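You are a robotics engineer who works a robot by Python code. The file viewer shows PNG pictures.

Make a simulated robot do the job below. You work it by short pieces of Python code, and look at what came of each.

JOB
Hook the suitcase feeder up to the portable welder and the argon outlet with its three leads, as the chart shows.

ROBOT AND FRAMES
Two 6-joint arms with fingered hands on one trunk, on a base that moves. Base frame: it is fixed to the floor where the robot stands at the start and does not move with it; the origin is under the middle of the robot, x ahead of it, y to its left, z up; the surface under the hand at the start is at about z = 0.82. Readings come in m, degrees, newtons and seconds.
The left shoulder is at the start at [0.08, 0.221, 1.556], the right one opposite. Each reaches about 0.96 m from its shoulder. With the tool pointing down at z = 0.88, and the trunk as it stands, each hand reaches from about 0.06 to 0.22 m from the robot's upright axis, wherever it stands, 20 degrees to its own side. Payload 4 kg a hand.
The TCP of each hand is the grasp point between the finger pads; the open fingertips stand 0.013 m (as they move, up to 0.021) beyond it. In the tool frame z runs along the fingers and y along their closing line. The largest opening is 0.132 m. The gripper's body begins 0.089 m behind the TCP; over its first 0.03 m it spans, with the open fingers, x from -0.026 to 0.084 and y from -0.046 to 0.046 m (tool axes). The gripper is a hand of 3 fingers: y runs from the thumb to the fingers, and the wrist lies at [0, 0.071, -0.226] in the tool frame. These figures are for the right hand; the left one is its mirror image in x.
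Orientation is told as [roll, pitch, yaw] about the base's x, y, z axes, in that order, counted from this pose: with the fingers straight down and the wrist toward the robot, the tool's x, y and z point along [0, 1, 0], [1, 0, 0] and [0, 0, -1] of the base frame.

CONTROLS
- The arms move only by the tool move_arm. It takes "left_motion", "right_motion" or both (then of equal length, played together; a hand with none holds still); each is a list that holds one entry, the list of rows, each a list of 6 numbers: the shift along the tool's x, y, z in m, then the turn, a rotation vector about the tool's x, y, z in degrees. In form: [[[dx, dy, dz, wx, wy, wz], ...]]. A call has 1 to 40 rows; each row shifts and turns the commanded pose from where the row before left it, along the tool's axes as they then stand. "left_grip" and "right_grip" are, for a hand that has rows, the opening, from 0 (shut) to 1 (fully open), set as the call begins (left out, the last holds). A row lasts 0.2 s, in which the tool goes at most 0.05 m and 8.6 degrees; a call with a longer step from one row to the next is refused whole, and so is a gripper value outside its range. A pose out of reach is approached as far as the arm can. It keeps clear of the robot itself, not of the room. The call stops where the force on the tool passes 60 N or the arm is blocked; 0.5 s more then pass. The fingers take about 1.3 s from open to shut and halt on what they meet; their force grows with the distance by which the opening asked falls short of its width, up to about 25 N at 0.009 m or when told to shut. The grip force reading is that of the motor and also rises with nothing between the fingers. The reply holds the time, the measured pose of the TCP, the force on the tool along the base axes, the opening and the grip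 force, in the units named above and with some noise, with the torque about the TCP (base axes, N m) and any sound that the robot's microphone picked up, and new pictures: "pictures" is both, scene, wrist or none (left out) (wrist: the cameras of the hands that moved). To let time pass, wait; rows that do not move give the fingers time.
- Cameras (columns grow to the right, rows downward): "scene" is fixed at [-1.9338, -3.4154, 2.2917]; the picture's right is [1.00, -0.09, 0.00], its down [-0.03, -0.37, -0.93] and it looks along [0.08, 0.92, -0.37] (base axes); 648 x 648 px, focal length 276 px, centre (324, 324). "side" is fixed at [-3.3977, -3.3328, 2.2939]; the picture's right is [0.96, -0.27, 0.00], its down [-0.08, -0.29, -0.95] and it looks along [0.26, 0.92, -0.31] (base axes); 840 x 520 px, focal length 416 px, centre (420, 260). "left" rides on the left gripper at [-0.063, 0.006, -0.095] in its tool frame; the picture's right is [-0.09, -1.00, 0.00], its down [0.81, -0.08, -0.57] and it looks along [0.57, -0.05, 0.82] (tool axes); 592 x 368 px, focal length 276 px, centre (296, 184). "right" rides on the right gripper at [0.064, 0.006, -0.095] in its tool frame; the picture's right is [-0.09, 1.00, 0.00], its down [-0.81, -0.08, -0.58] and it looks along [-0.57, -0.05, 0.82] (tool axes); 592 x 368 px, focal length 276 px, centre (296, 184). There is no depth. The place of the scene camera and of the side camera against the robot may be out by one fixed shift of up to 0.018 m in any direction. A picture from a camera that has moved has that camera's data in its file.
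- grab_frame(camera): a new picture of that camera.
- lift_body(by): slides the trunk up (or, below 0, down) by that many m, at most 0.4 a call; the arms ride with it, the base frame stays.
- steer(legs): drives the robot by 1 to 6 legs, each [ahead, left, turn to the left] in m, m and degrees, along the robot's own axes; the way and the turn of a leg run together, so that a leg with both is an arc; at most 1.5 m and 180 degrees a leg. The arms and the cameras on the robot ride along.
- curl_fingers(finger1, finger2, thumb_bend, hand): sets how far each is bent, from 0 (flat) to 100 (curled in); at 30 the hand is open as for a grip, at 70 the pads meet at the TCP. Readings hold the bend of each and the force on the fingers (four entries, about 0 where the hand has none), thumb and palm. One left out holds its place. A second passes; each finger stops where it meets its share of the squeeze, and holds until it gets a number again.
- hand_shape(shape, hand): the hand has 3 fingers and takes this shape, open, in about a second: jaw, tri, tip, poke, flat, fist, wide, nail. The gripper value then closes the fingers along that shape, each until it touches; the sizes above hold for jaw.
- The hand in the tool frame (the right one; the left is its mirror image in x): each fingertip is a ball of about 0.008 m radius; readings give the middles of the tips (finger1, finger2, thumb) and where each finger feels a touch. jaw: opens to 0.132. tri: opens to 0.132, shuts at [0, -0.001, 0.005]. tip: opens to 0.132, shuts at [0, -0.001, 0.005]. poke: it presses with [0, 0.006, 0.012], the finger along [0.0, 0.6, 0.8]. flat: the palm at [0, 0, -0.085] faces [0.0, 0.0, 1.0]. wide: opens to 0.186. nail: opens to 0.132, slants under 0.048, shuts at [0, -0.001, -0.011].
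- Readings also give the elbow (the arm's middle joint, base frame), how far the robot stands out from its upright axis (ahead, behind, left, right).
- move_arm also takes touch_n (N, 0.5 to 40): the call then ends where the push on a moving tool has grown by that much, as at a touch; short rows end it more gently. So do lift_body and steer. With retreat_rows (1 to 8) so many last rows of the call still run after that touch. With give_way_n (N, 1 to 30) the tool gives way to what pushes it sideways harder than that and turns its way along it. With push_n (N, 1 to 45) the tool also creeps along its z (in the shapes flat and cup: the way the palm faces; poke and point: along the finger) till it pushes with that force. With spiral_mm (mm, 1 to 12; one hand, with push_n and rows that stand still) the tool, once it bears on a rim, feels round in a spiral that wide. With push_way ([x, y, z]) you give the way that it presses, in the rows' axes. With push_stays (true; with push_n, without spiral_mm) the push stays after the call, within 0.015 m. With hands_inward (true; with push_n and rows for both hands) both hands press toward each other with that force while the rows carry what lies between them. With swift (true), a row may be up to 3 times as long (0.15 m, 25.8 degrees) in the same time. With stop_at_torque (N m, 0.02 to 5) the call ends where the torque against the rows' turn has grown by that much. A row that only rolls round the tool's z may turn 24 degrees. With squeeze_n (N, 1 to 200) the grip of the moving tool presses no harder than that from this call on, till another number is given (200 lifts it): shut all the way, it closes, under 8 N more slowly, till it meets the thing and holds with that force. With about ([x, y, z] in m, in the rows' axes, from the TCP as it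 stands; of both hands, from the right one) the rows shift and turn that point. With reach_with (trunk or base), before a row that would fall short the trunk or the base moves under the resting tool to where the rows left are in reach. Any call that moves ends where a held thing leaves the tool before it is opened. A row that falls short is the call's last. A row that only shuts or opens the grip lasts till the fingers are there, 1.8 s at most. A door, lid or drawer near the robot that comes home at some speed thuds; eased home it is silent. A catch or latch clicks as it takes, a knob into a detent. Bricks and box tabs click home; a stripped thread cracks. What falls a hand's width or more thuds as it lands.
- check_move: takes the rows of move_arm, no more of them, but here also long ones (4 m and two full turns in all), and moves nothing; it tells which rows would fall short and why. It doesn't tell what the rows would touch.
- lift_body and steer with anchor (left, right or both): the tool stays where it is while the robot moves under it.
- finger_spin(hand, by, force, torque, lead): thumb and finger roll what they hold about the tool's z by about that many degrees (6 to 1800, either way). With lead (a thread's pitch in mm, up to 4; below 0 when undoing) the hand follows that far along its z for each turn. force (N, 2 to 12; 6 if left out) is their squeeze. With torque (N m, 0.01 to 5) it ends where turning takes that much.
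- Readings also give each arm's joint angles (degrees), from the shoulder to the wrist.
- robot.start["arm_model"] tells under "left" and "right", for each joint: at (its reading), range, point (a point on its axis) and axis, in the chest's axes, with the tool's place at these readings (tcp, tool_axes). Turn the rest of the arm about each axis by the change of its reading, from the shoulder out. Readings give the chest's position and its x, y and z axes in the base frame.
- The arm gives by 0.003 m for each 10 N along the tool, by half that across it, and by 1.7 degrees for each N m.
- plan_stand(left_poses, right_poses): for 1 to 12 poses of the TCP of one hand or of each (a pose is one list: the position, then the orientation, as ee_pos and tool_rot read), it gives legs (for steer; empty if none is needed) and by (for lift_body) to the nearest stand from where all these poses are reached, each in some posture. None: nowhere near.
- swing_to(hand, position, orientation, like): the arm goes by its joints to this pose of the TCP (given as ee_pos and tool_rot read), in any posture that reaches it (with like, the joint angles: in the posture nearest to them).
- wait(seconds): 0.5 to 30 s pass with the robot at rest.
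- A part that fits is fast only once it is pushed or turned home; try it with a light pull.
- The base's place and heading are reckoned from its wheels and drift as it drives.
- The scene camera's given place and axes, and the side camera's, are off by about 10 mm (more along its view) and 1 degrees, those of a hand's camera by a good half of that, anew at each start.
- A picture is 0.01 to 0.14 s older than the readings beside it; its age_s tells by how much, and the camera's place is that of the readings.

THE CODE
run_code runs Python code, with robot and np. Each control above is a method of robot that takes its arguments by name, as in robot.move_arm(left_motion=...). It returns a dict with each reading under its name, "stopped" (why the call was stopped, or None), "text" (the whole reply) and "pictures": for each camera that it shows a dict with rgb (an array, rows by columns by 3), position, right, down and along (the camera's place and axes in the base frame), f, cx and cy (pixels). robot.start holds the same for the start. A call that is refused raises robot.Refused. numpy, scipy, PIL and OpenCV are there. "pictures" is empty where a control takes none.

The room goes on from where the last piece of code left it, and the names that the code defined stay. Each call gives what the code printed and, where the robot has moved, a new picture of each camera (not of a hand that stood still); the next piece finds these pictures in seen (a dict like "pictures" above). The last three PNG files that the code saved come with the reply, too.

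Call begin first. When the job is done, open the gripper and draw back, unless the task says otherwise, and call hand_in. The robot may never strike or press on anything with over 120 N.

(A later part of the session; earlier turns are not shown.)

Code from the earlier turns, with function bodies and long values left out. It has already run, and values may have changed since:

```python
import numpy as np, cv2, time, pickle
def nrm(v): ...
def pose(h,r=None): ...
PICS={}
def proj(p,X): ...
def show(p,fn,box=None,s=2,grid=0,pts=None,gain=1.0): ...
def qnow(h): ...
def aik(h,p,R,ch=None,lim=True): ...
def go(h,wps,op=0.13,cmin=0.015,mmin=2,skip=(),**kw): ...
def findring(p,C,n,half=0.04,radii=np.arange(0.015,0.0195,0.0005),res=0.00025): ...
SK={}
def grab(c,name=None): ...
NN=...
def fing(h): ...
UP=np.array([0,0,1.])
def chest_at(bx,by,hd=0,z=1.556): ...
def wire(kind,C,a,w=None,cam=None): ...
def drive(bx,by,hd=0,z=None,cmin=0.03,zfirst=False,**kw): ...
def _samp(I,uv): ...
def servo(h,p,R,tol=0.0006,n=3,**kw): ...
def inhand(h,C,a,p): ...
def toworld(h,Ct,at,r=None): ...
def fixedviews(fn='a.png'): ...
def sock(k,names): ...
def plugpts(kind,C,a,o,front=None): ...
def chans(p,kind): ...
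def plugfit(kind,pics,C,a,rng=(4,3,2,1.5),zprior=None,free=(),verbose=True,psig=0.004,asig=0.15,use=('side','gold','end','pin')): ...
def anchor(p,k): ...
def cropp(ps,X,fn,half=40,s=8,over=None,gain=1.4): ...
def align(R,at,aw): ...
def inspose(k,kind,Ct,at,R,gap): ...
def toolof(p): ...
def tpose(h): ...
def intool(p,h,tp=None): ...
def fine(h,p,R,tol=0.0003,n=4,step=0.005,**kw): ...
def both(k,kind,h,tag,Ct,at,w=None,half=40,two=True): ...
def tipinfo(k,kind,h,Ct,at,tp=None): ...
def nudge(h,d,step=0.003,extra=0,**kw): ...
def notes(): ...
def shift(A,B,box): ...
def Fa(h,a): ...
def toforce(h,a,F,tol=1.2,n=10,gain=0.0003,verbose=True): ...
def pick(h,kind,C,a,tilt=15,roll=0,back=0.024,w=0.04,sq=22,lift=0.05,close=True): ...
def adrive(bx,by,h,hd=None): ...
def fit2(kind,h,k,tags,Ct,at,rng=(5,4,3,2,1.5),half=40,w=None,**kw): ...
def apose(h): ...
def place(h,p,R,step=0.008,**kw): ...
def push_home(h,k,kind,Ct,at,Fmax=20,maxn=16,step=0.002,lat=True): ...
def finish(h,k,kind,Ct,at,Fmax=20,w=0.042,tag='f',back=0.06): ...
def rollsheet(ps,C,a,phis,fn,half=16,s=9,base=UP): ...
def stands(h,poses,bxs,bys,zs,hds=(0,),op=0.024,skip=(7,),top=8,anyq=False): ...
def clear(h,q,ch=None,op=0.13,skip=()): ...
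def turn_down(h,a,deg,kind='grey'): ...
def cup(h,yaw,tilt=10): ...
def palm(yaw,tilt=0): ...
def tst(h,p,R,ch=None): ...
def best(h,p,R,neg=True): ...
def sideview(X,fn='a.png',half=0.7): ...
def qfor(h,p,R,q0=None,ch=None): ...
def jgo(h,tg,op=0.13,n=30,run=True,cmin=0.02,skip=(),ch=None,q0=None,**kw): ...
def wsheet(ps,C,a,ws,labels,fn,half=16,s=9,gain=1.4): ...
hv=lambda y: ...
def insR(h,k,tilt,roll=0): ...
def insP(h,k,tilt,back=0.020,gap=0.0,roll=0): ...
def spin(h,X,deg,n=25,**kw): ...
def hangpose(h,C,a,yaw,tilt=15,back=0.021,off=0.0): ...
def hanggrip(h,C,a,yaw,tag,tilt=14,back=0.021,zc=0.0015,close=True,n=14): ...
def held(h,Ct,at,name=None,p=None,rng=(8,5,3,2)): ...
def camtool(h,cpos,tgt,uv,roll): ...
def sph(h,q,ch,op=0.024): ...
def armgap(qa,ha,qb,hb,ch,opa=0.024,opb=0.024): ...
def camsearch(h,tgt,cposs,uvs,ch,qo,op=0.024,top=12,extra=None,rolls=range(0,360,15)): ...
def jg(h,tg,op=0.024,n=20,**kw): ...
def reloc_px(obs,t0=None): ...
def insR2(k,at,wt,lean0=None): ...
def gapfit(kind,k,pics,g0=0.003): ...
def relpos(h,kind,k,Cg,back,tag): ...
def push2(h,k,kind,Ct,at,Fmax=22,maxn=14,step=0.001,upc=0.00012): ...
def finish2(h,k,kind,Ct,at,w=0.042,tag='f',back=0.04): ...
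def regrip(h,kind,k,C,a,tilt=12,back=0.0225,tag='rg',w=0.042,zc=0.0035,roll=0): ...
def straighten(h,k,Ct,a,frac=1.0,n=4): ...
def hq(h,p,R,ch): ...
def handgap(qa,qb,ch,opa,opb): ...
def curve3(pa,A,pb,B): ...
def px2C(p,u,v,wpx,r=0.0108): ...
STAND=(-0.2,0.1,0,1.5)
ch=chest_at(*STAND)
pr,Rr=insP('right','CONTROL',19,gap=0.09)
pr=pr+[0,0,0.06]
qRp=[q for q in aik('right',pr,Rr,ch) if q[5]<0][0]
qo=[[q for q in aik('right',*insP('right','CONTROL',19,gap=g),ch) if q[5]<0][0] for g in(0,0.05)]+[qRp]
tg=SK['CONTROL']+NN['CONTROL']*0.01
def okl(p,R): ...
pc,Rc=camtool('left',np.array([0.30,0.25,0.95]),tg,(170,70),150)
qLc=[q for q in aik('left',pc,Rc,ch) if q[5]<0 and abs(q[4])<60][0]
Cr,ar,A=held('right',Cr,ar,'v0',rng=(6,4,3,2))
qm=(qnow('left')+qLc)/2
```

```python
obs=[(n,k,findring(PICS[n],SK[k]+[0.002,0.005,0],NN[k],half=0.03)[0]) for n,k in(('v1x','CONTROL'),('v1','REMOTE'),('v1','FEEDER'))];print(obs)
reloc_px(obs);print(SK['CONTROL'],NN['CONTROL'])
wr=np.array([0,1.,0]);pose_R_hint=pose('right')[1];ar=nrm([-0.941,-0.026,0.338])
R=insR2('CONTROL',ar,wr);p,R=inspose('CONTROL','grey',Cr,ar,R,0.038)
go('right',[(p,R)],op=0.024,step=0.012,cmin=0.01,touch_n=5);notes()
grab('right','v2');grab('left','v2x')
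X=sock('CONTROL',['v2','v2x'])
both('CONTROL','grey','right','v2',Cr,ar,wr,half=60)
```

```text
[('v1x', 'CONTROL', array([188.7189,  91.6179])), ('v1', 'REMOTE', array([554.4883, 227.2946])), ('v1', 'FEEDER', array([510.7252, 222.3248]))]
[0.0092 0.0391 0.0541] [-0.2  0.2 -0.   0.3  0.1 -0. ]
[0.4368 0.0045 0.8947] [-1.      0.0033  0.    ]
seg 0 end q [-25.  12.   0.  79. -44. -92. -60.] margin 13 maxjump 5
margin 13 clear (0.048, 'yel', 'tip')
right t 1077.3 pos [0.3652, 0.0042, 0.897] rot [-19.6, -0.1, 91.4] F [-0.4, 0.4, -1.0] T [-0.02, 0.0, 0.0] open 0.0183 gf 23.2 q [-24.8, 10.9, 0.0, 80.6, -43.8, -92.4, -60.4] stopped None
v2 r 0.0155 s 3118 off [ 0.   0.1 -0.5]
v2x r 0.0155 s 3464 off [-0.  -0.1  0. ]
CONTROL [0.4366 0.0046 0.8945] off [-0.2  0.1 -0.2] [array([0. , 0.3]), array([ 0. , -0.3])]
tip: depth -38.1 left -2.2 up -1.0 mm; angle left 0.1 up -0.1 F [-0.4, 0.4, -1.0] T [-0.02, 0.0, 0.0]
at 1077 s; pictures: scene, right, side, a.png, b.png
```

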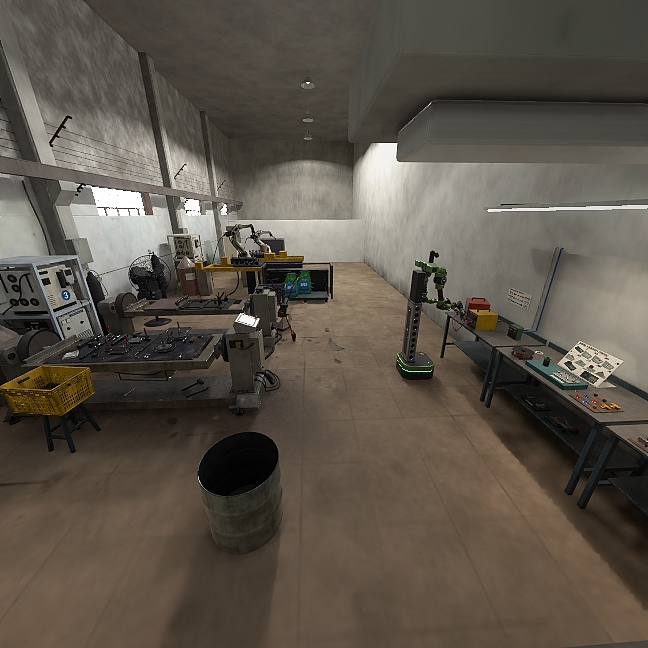

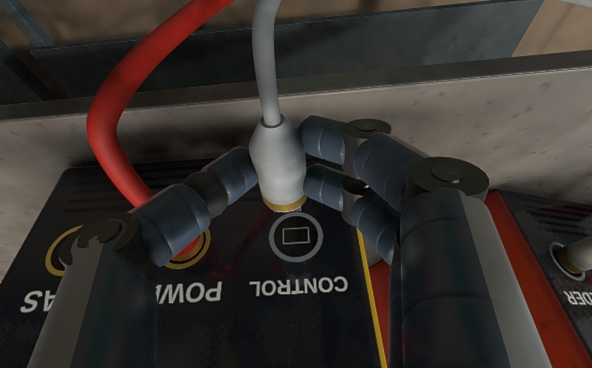

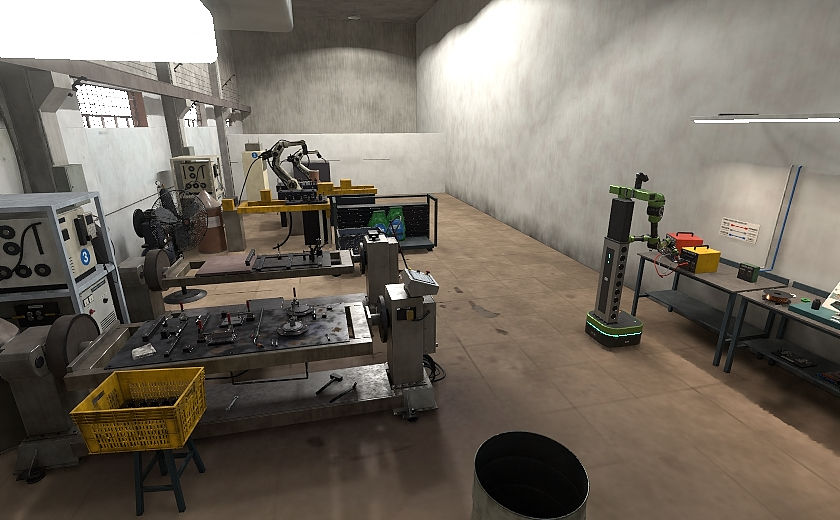

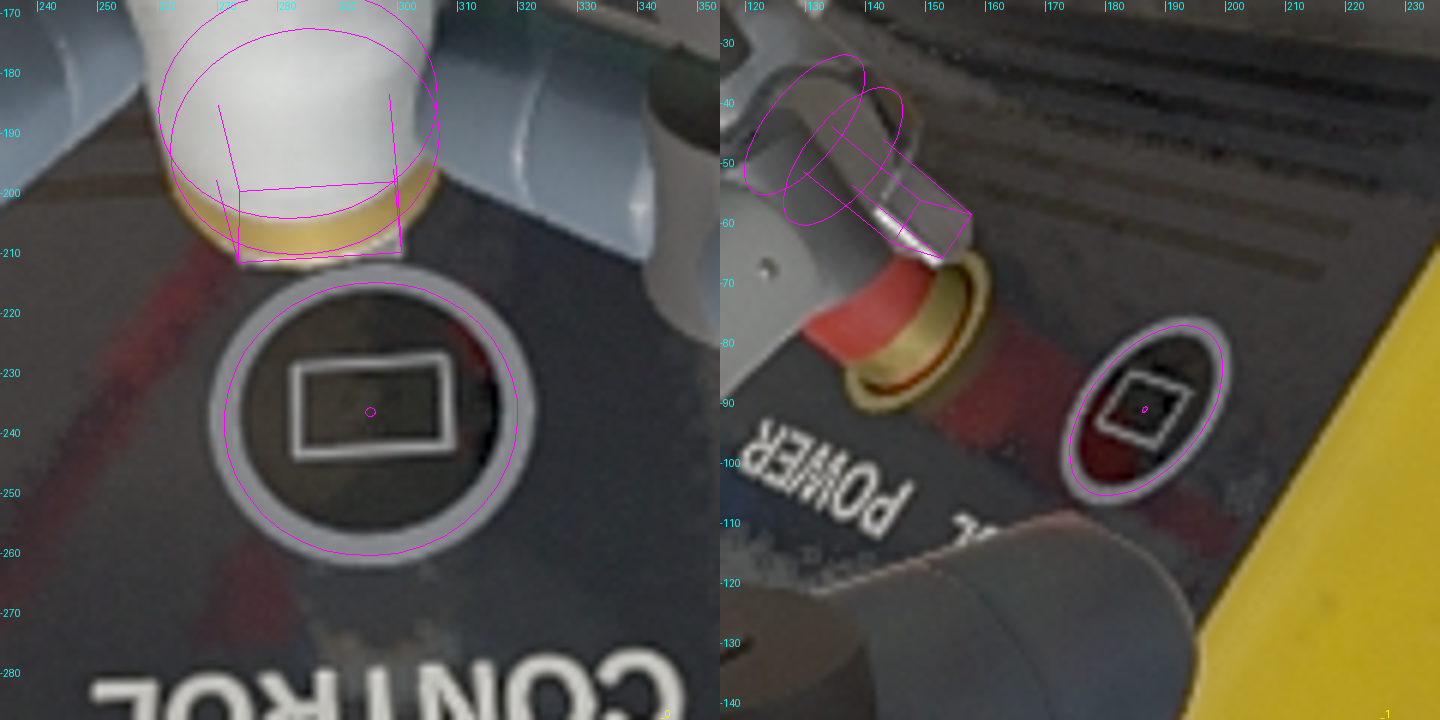

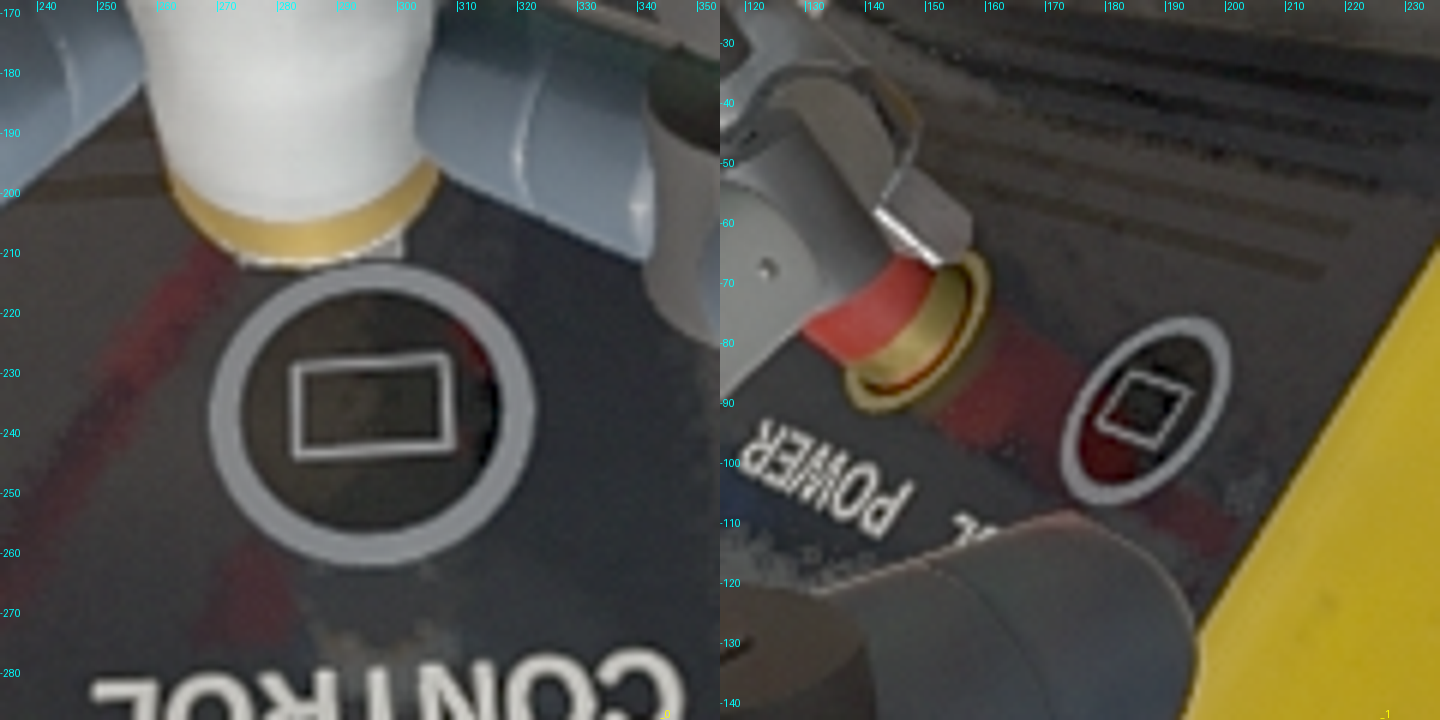

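```python
Cr=Cr+ar*0.0008+np.array([0,0,-0.0003]);aw=-NN['CONTROL']
p,R=inspose('CONTROL','grey',Cr,ar,R,0.005)
place('right',p,R,step=0.004,touch_n=4)
both('CONTROL','grey','right','v3',Cr,ar,wr,half=30)
```

```text
tip: depth -2.2 left 2.5 up -1.4 mm; angle left 0.1 up -0.1 F [1.2, 0.0, -0.5] T [-0.03, 0.0, 0.03]
at 1080 s; pictures: scene, right, side, a.png, b.png
```

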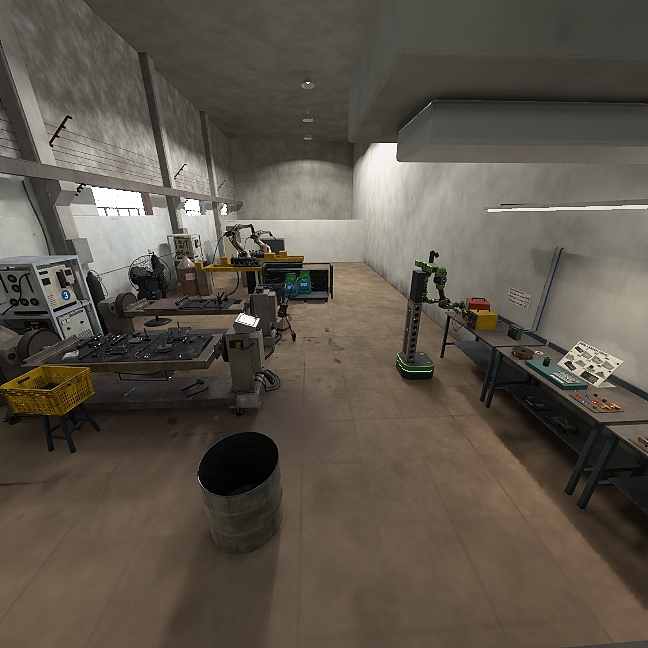

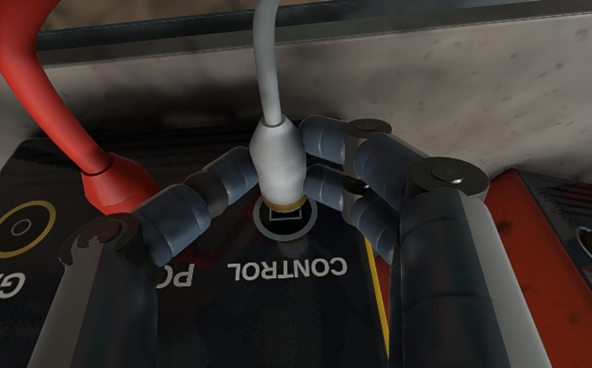

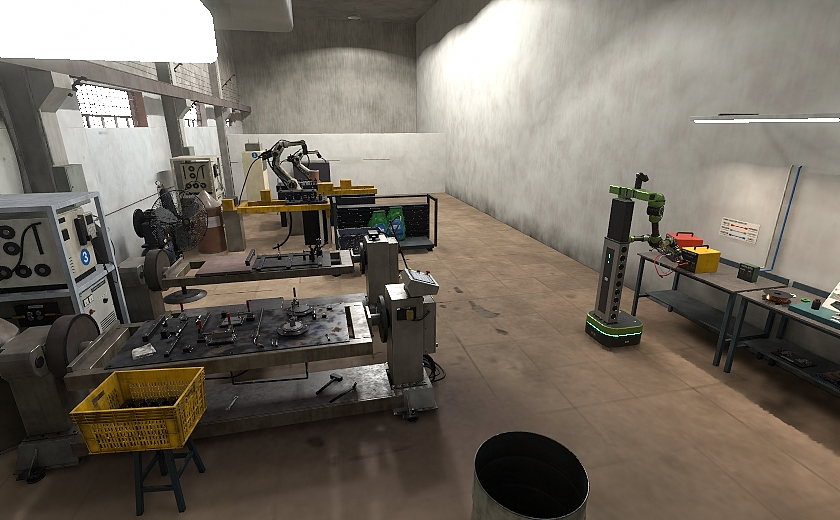

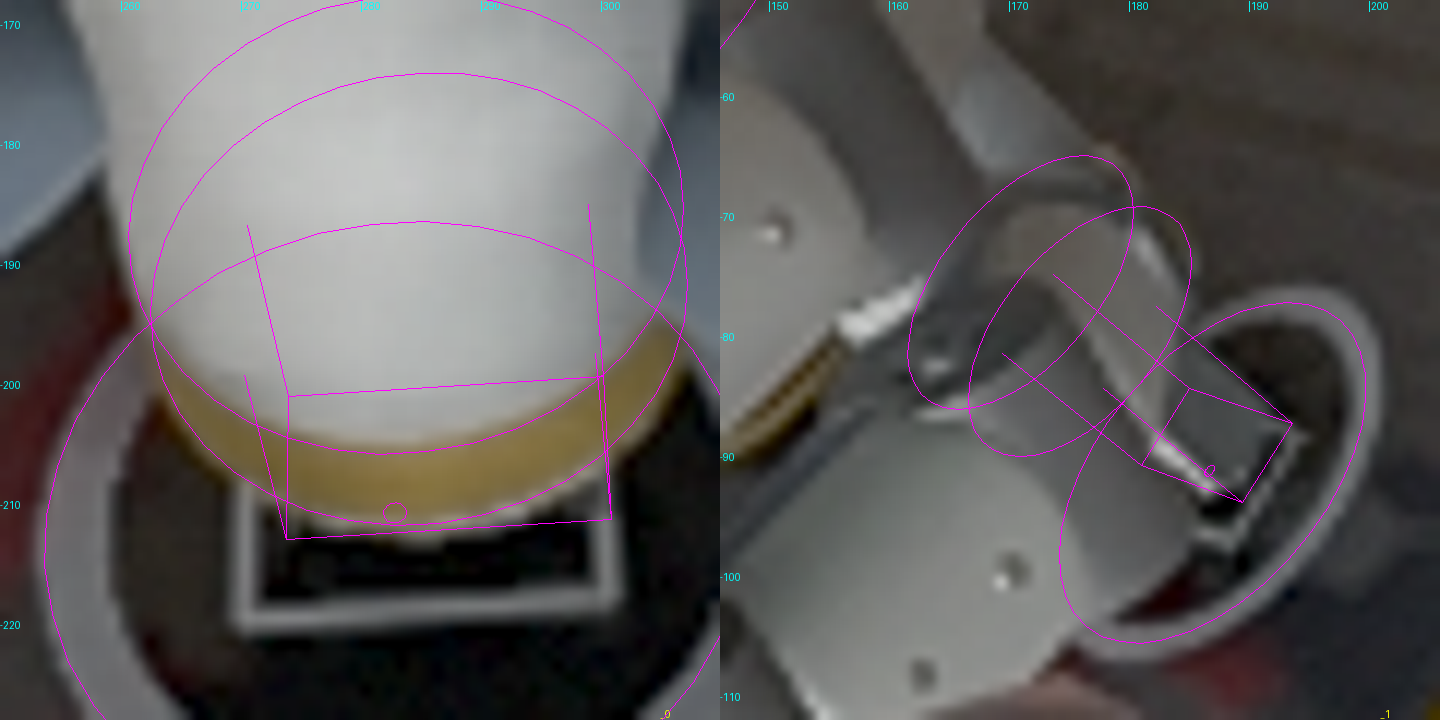

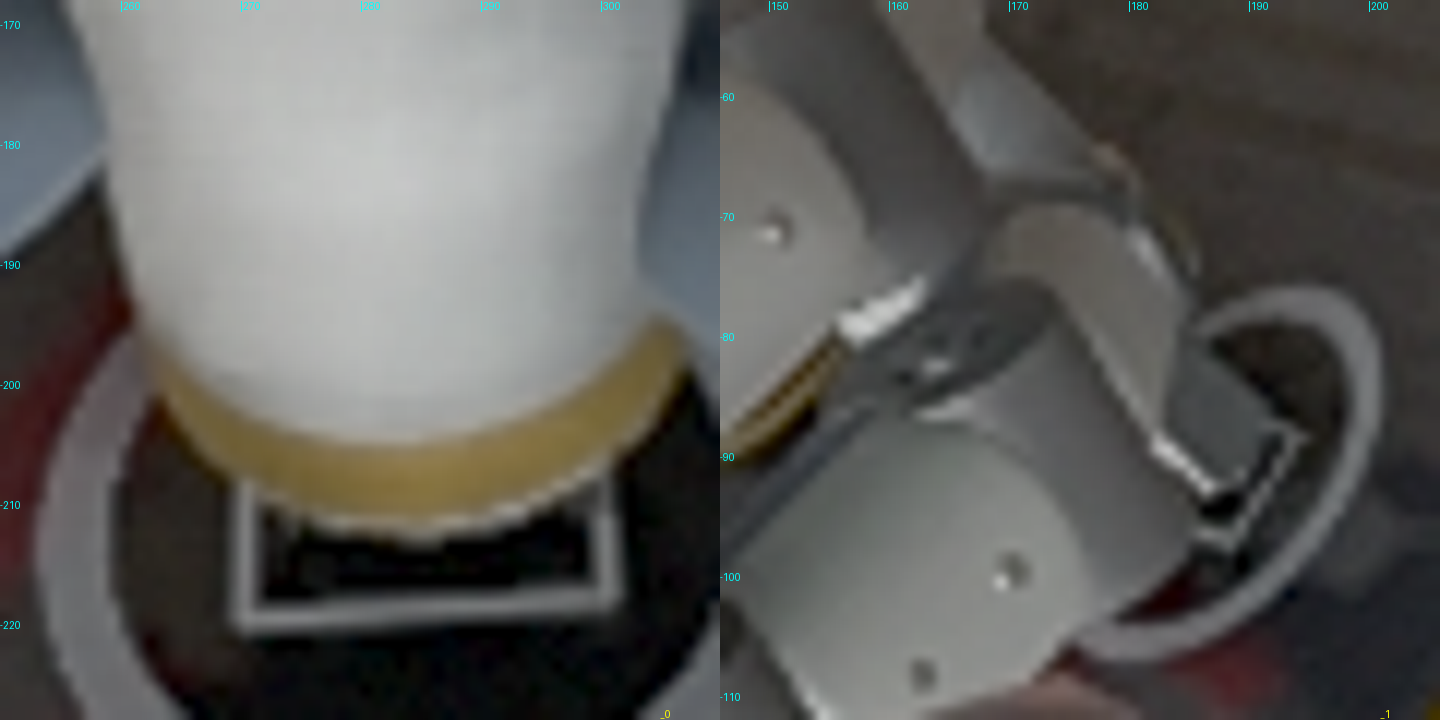

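```python
import inspect
k='CONTROL';aw=-NN[k];lf=np.cross(UP,aw)
nudge('right',-lf*0.0015+UP*0.0009,step=0.001,extra=3);notes()
both(k,'grey','right','v4',Cr,ar,wr,half=30);fing('right')
```

```text
tip: depth -2.7 left 0.3 up 0.8 mm; angle left 0.1 up -0.1 F [-0.4, 0.1, 0.0] T [-0.02, 0.05, -0.01]
right jaw open 0.0182 bend [66.0, 66.0, 64.0] tips [[0.012, 0.0142, 0.0054], [-0.0112, 0.0139, 0.0056], [0.0008, -0.0175, 0.0031]] ff [9.2, 11.2, 0.1, 0.0, 20.3, 0.1] gf 22.9
    right_touch [[0.0106, 0.0092, 0.0034], [-0.0114, 0.0091, 0.0054], [0.0001, -0.0114, 0.0048]]
at 1081 s; pictures: scene, side, a.png, b.png
```

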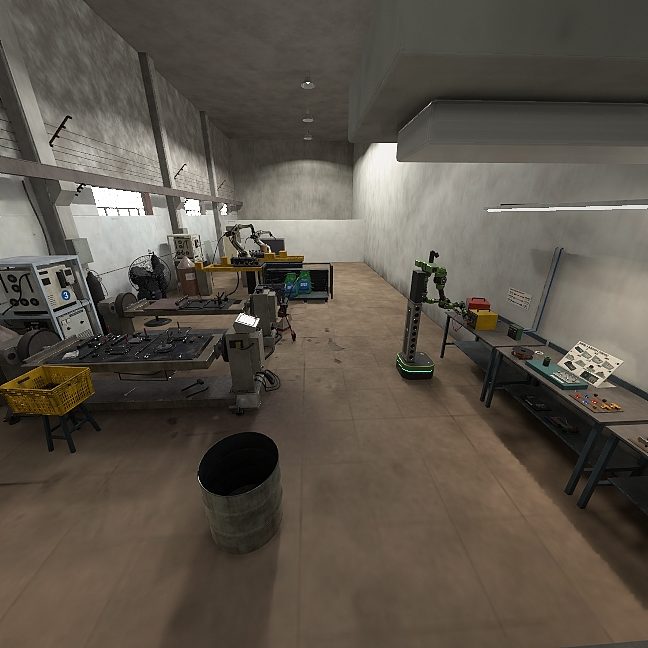

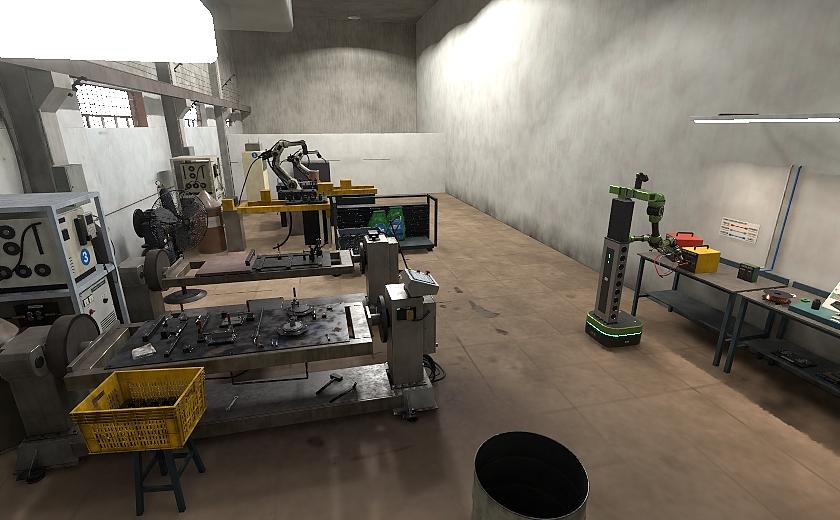

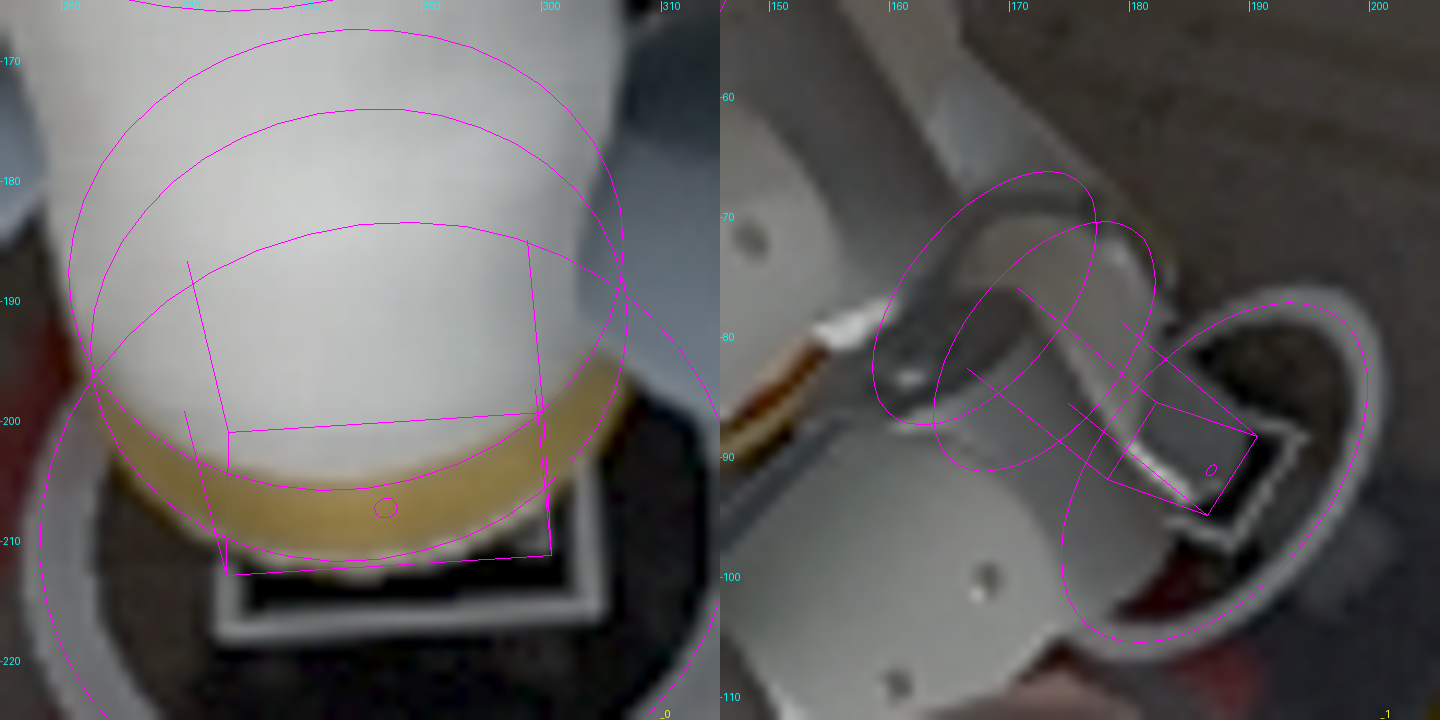

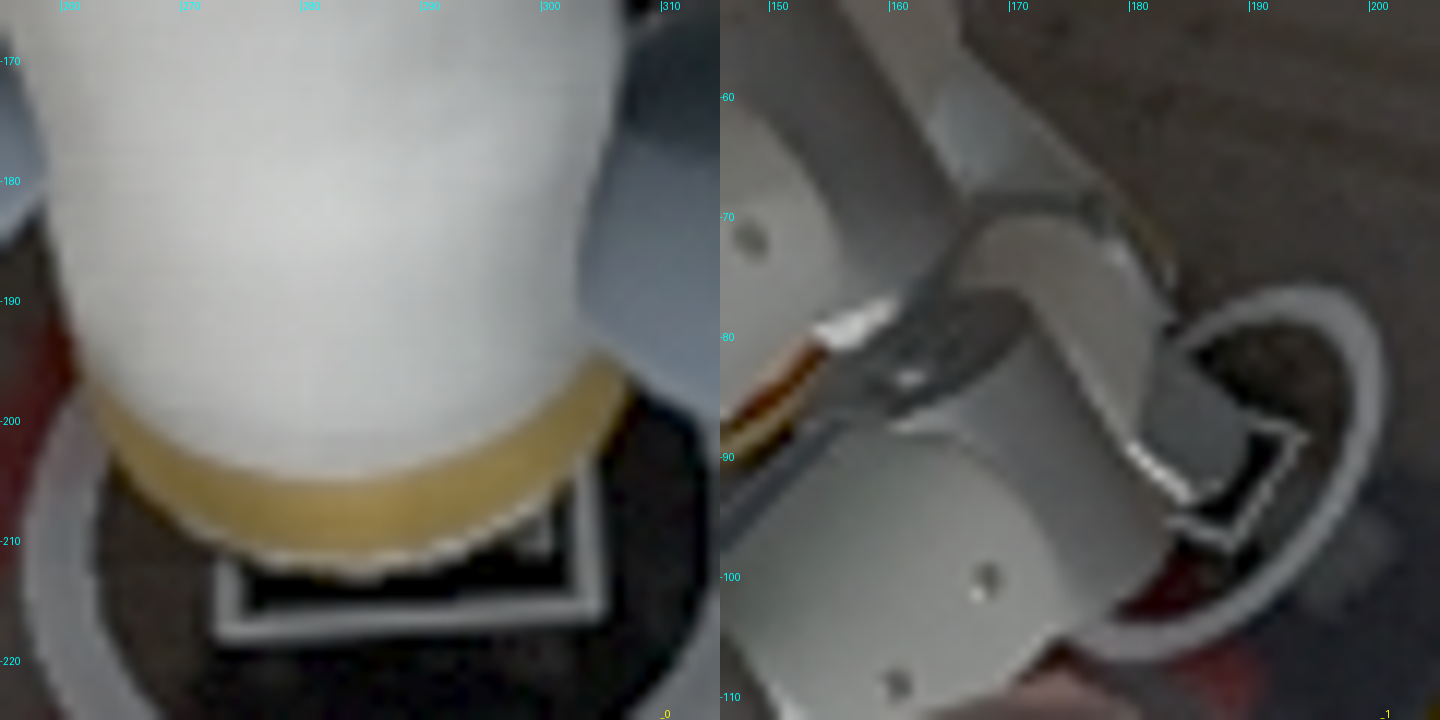

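```python
nudge('right',lf*0.0005,step=0.001,extra=2)
for i in range(8):
    r=nudge('right',aw*0.001,step=0.001,extra=2,touch_n=4);notes()
    d=tipinfo(k,'grey','right',Cr,ar)
    if r['stopped'] or Fa('right',aw)>6: break
both(k,'grey','right','v5',Cr,ar,wr,half=30);fing('right')
```

```text
tip: depth -2.1 left 1.0 up 0.6 mm; angle left 0.2 up -0.1 F [0.4, 1.0, -0.7] T [0.03, -0.03, 0.02]
tip: depth -0.5 left -0.9 up 1.2 mm; angle left -0.0 up -0.0 F [0.0, 0.7, -0.9] T [0.02, 0.02, 0.0]
tip: depth -0.5 left -0.8 up 1.3 mm; angle left -0.0 up -0.0 F [0.5, -1.4, 0.2] T [0.0, 0.01, 0.0]
tip: depth 0.7 left 0.3 up -0.2 mm; angle left 0.2 up -0.1 F [-0.4, 0.3, -0.6] T [-0.03, 0.0, -0.02]
tip: depth 1.5 left -0.5 up 0.3 mm; angle left 0.1 up -0.1 F [-2.2, -1.1, -1.3] T [0.05, 0.01, -0.01]
tip: depth 2.0 left -0.2 up 0.4 mm; angle left 0.1 up -0.1 F [-2.8, -1.0, -1.1] T [0.01, 0.0, -0.03]
tip: depth 2.4 left -0.2 up 0.2 mm; angle left 0.1 up 0.2 F [-2.6, -0.5, -1.2] T [0.02, 0.05, -0.02]
tip: depth 2.9 left -0.1 up -0.0 mm; angle left 0.1 up 0.2 F [-4.1, 0.6, -1.6] T [0.01, 0.0, 0.02]
tip: depth 2.9 left -0.1 up -0.0 mm; angle left 0.1 up 0.2 F [-4.1, 0.6, -1.6] T [0.01, 0.0, 0.02]
right jaw open 0.0182 bend [66.0, 66.0, 64.0] tips [[0.012, 0.0142, 0.0054], [-0.0121, 0.0144, 0.0054], [0.0008, -0.0175, 0.0031]] ff [9.5, 11.6, 0.1, 0.0, 20.5, 0.0] gf 22.7
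    right_touch [[0.0108, 0.0104, 0.0041], [-0.0107, 0.0096, 0.0062], [-0.0003, -0.0124, 0.0045]]
at 1088 s; pictures: scene, right, side, a.png, b.png
```

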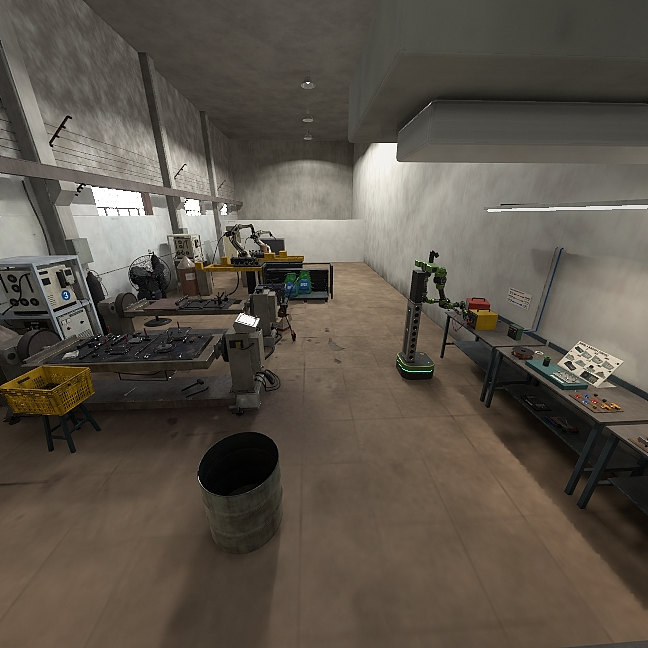

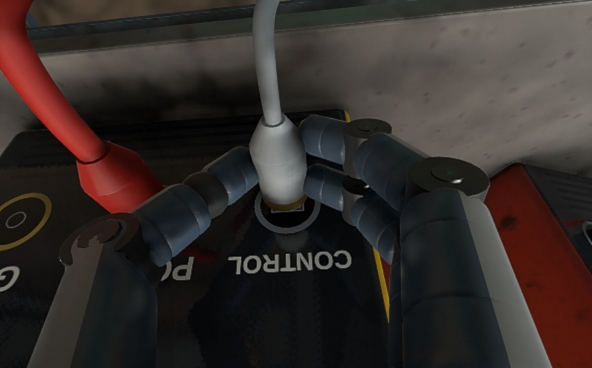

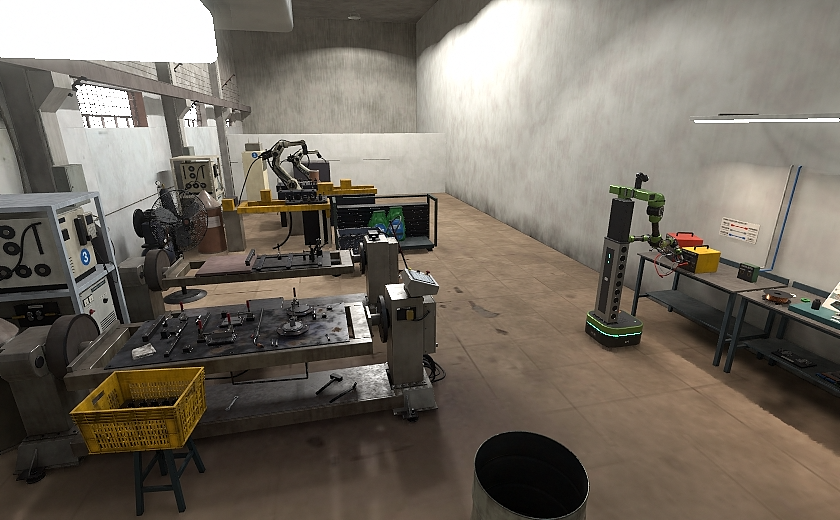

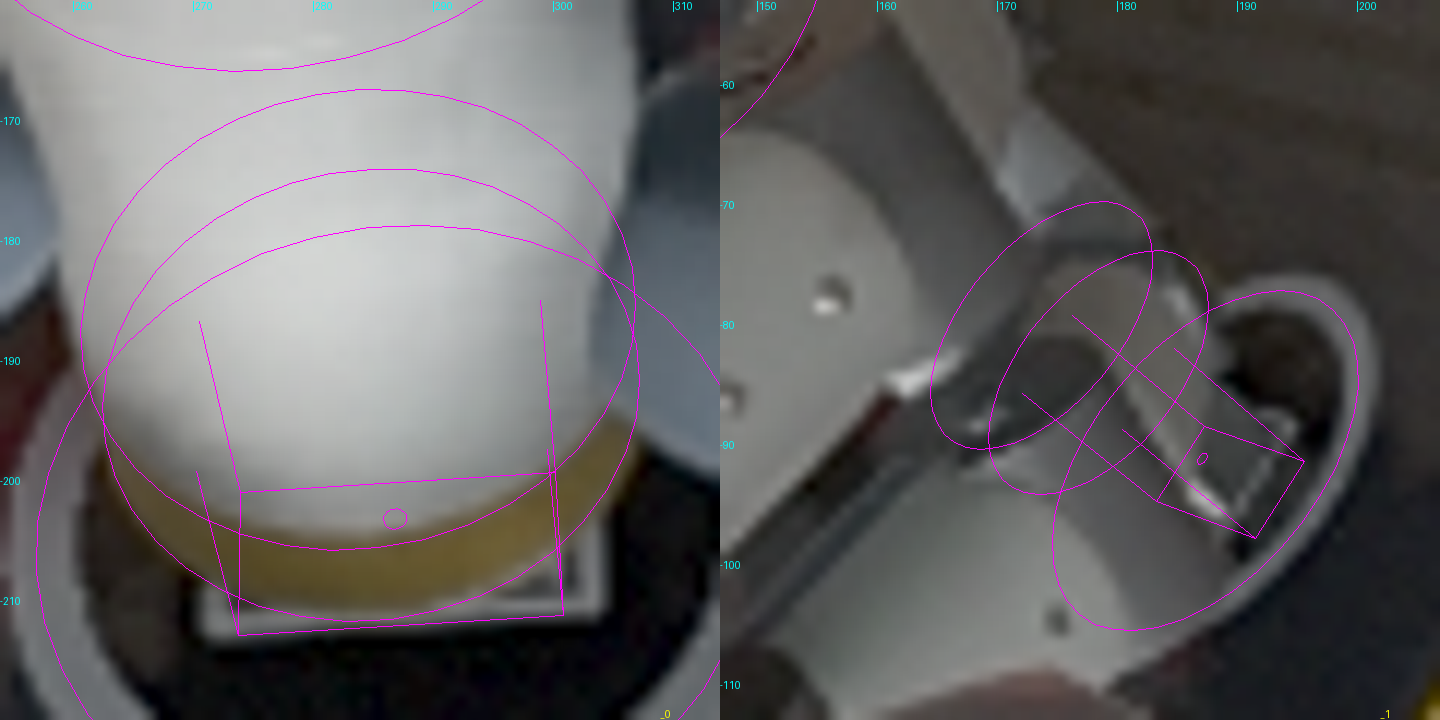

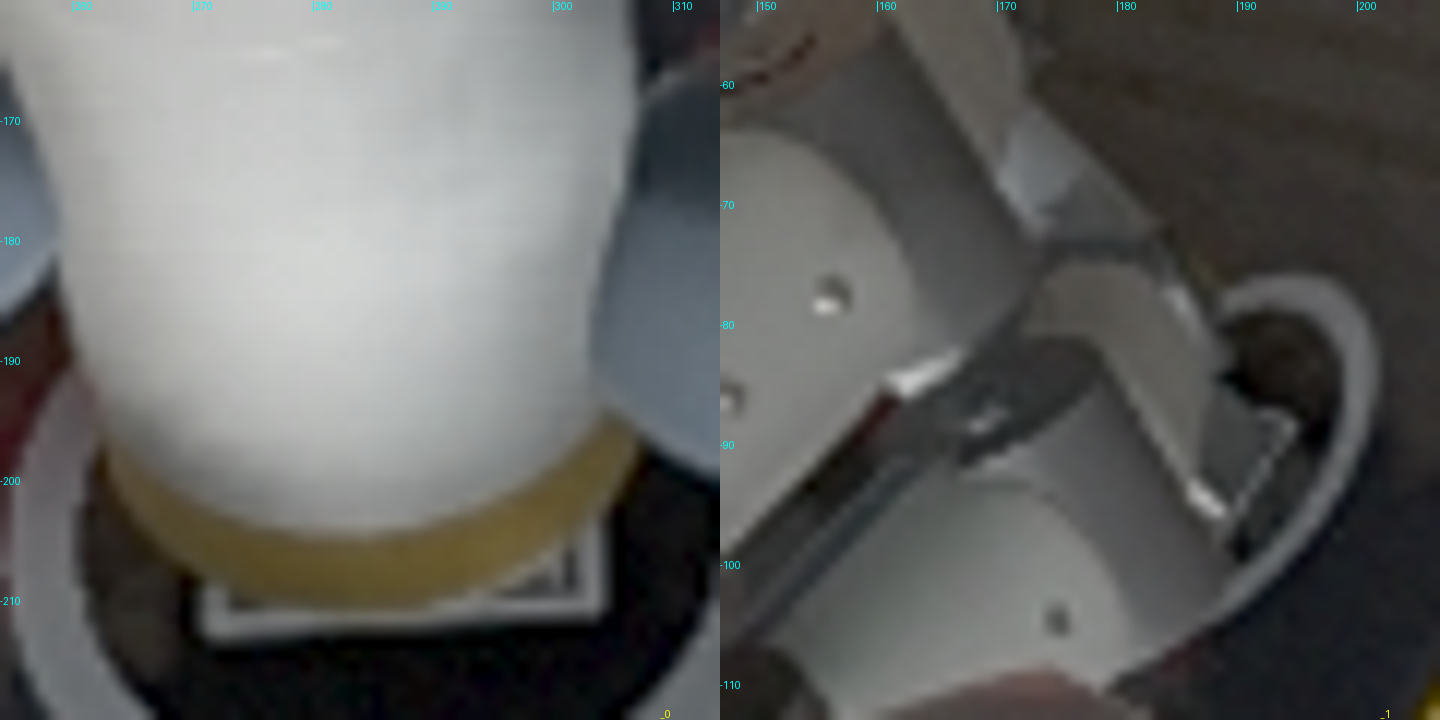

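```python
print(push2('right',k,'grey',Cr,ar,Fmax=11,maxn=9))
both(k,'grey','right','v6',Cr,ar,wr,half=36);fing('right')
```

```text
tip: depth 3.9 left -0.0 up 1.7 mm; angle left 0.1 up 0.1 F [-6.9, 0.4, -0.6] T [0.01, 0.04, 0.02]
     Fa 6.9 touch z [0.0043, 0.0061, 0.0039] gf 23.3 [9.6, 11.4]
tip: depth 3.9 left -0.0 up 1.7 mm; angle left 0.1 up 0.1 F [-5.5, -0.4, -0.6] T [-0.02, 0.03, 0.0]
     Fa 5.5 touch z [0.0041, 0.0055, 0.0045] gf 22.4 [9.5, 11.4]
tip: depth 5.9 left 0.9 up 0.5 mm; angle left -0.0 up 0.1 F [-4.6, 0.1, -1.4] T [0.0, 0.02, -0.01]
     Fa 4.6 touch z [0.0043, 0.0061, 0.0041] gf 23.1 [9.7, 11.0]
tip: depth 6.1 left 0.7 up 0.7 mm; angle left 0.0 up 0.1 F [-5.9, 0.3, -1.4] T [-0.01, 0.04, 0.03]
     Fa 5.9 touch z [0.0036, 0.0066, 0.0037] gf 23.0 [10.4, 11.1]
tip: depth 6.9 left -0.2 up 0.4 mm; angle left 0.1 up 0.2 F [-8.2, 1.6, 0.2] T [0.01, -0.01, 0.03]
     Fa 8.2 touch z [0.0043, 0.0061, 0.0037] gf 23.6 [10.5, 12.0]
tip: depth 7.2 left 0.1 up 0.5 mm; angle left -0.0 up 0.1 F [-8.4, -0.7, 0.1] T [0.02, 0.0, -0.03]
     Fa 8.4 touch z [0.0043, 0.0068, 0.0045] gf 22.5 [10.6, 11.3]
tip: depth 8.5 left -0.8 up 0.4 mm; angle left -0.0 up -0.1 F [-11.7, -0.9, -0.8] T [-0.07, 0.04, 0.0]
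     Fa 11.7 touch z [0.0038, 0.0058, 0.0039] gf 23.3 [10.8, 11.6]
max
tip: depth 8.5 left -0.8 up 0.4 mm; angle left -0.0 up -0.1 F [-11.7, -0.9, -0.8] T [-0.07, 0.04, 0.0]
right jaw open 0.0186 bend [66.0, 66.0, 64.0] tips [[0.012, 0.0142, 0.0054], [-0.0123, 0.014, 0.0045], [0.0008, -0.0175, 0.0031]] ff [10.8, 11.6, 0.1, 0.0, 22.4, 0.1] gf 23.3
    right_touch [[0.0109, 0.0098, 0.0038], [-0.0105, 0.0088, 0.0058], [-0.0001, -0.012, 0.0039]]
at 1095 s; pictures: scene, right, side, a.png, b.png
```

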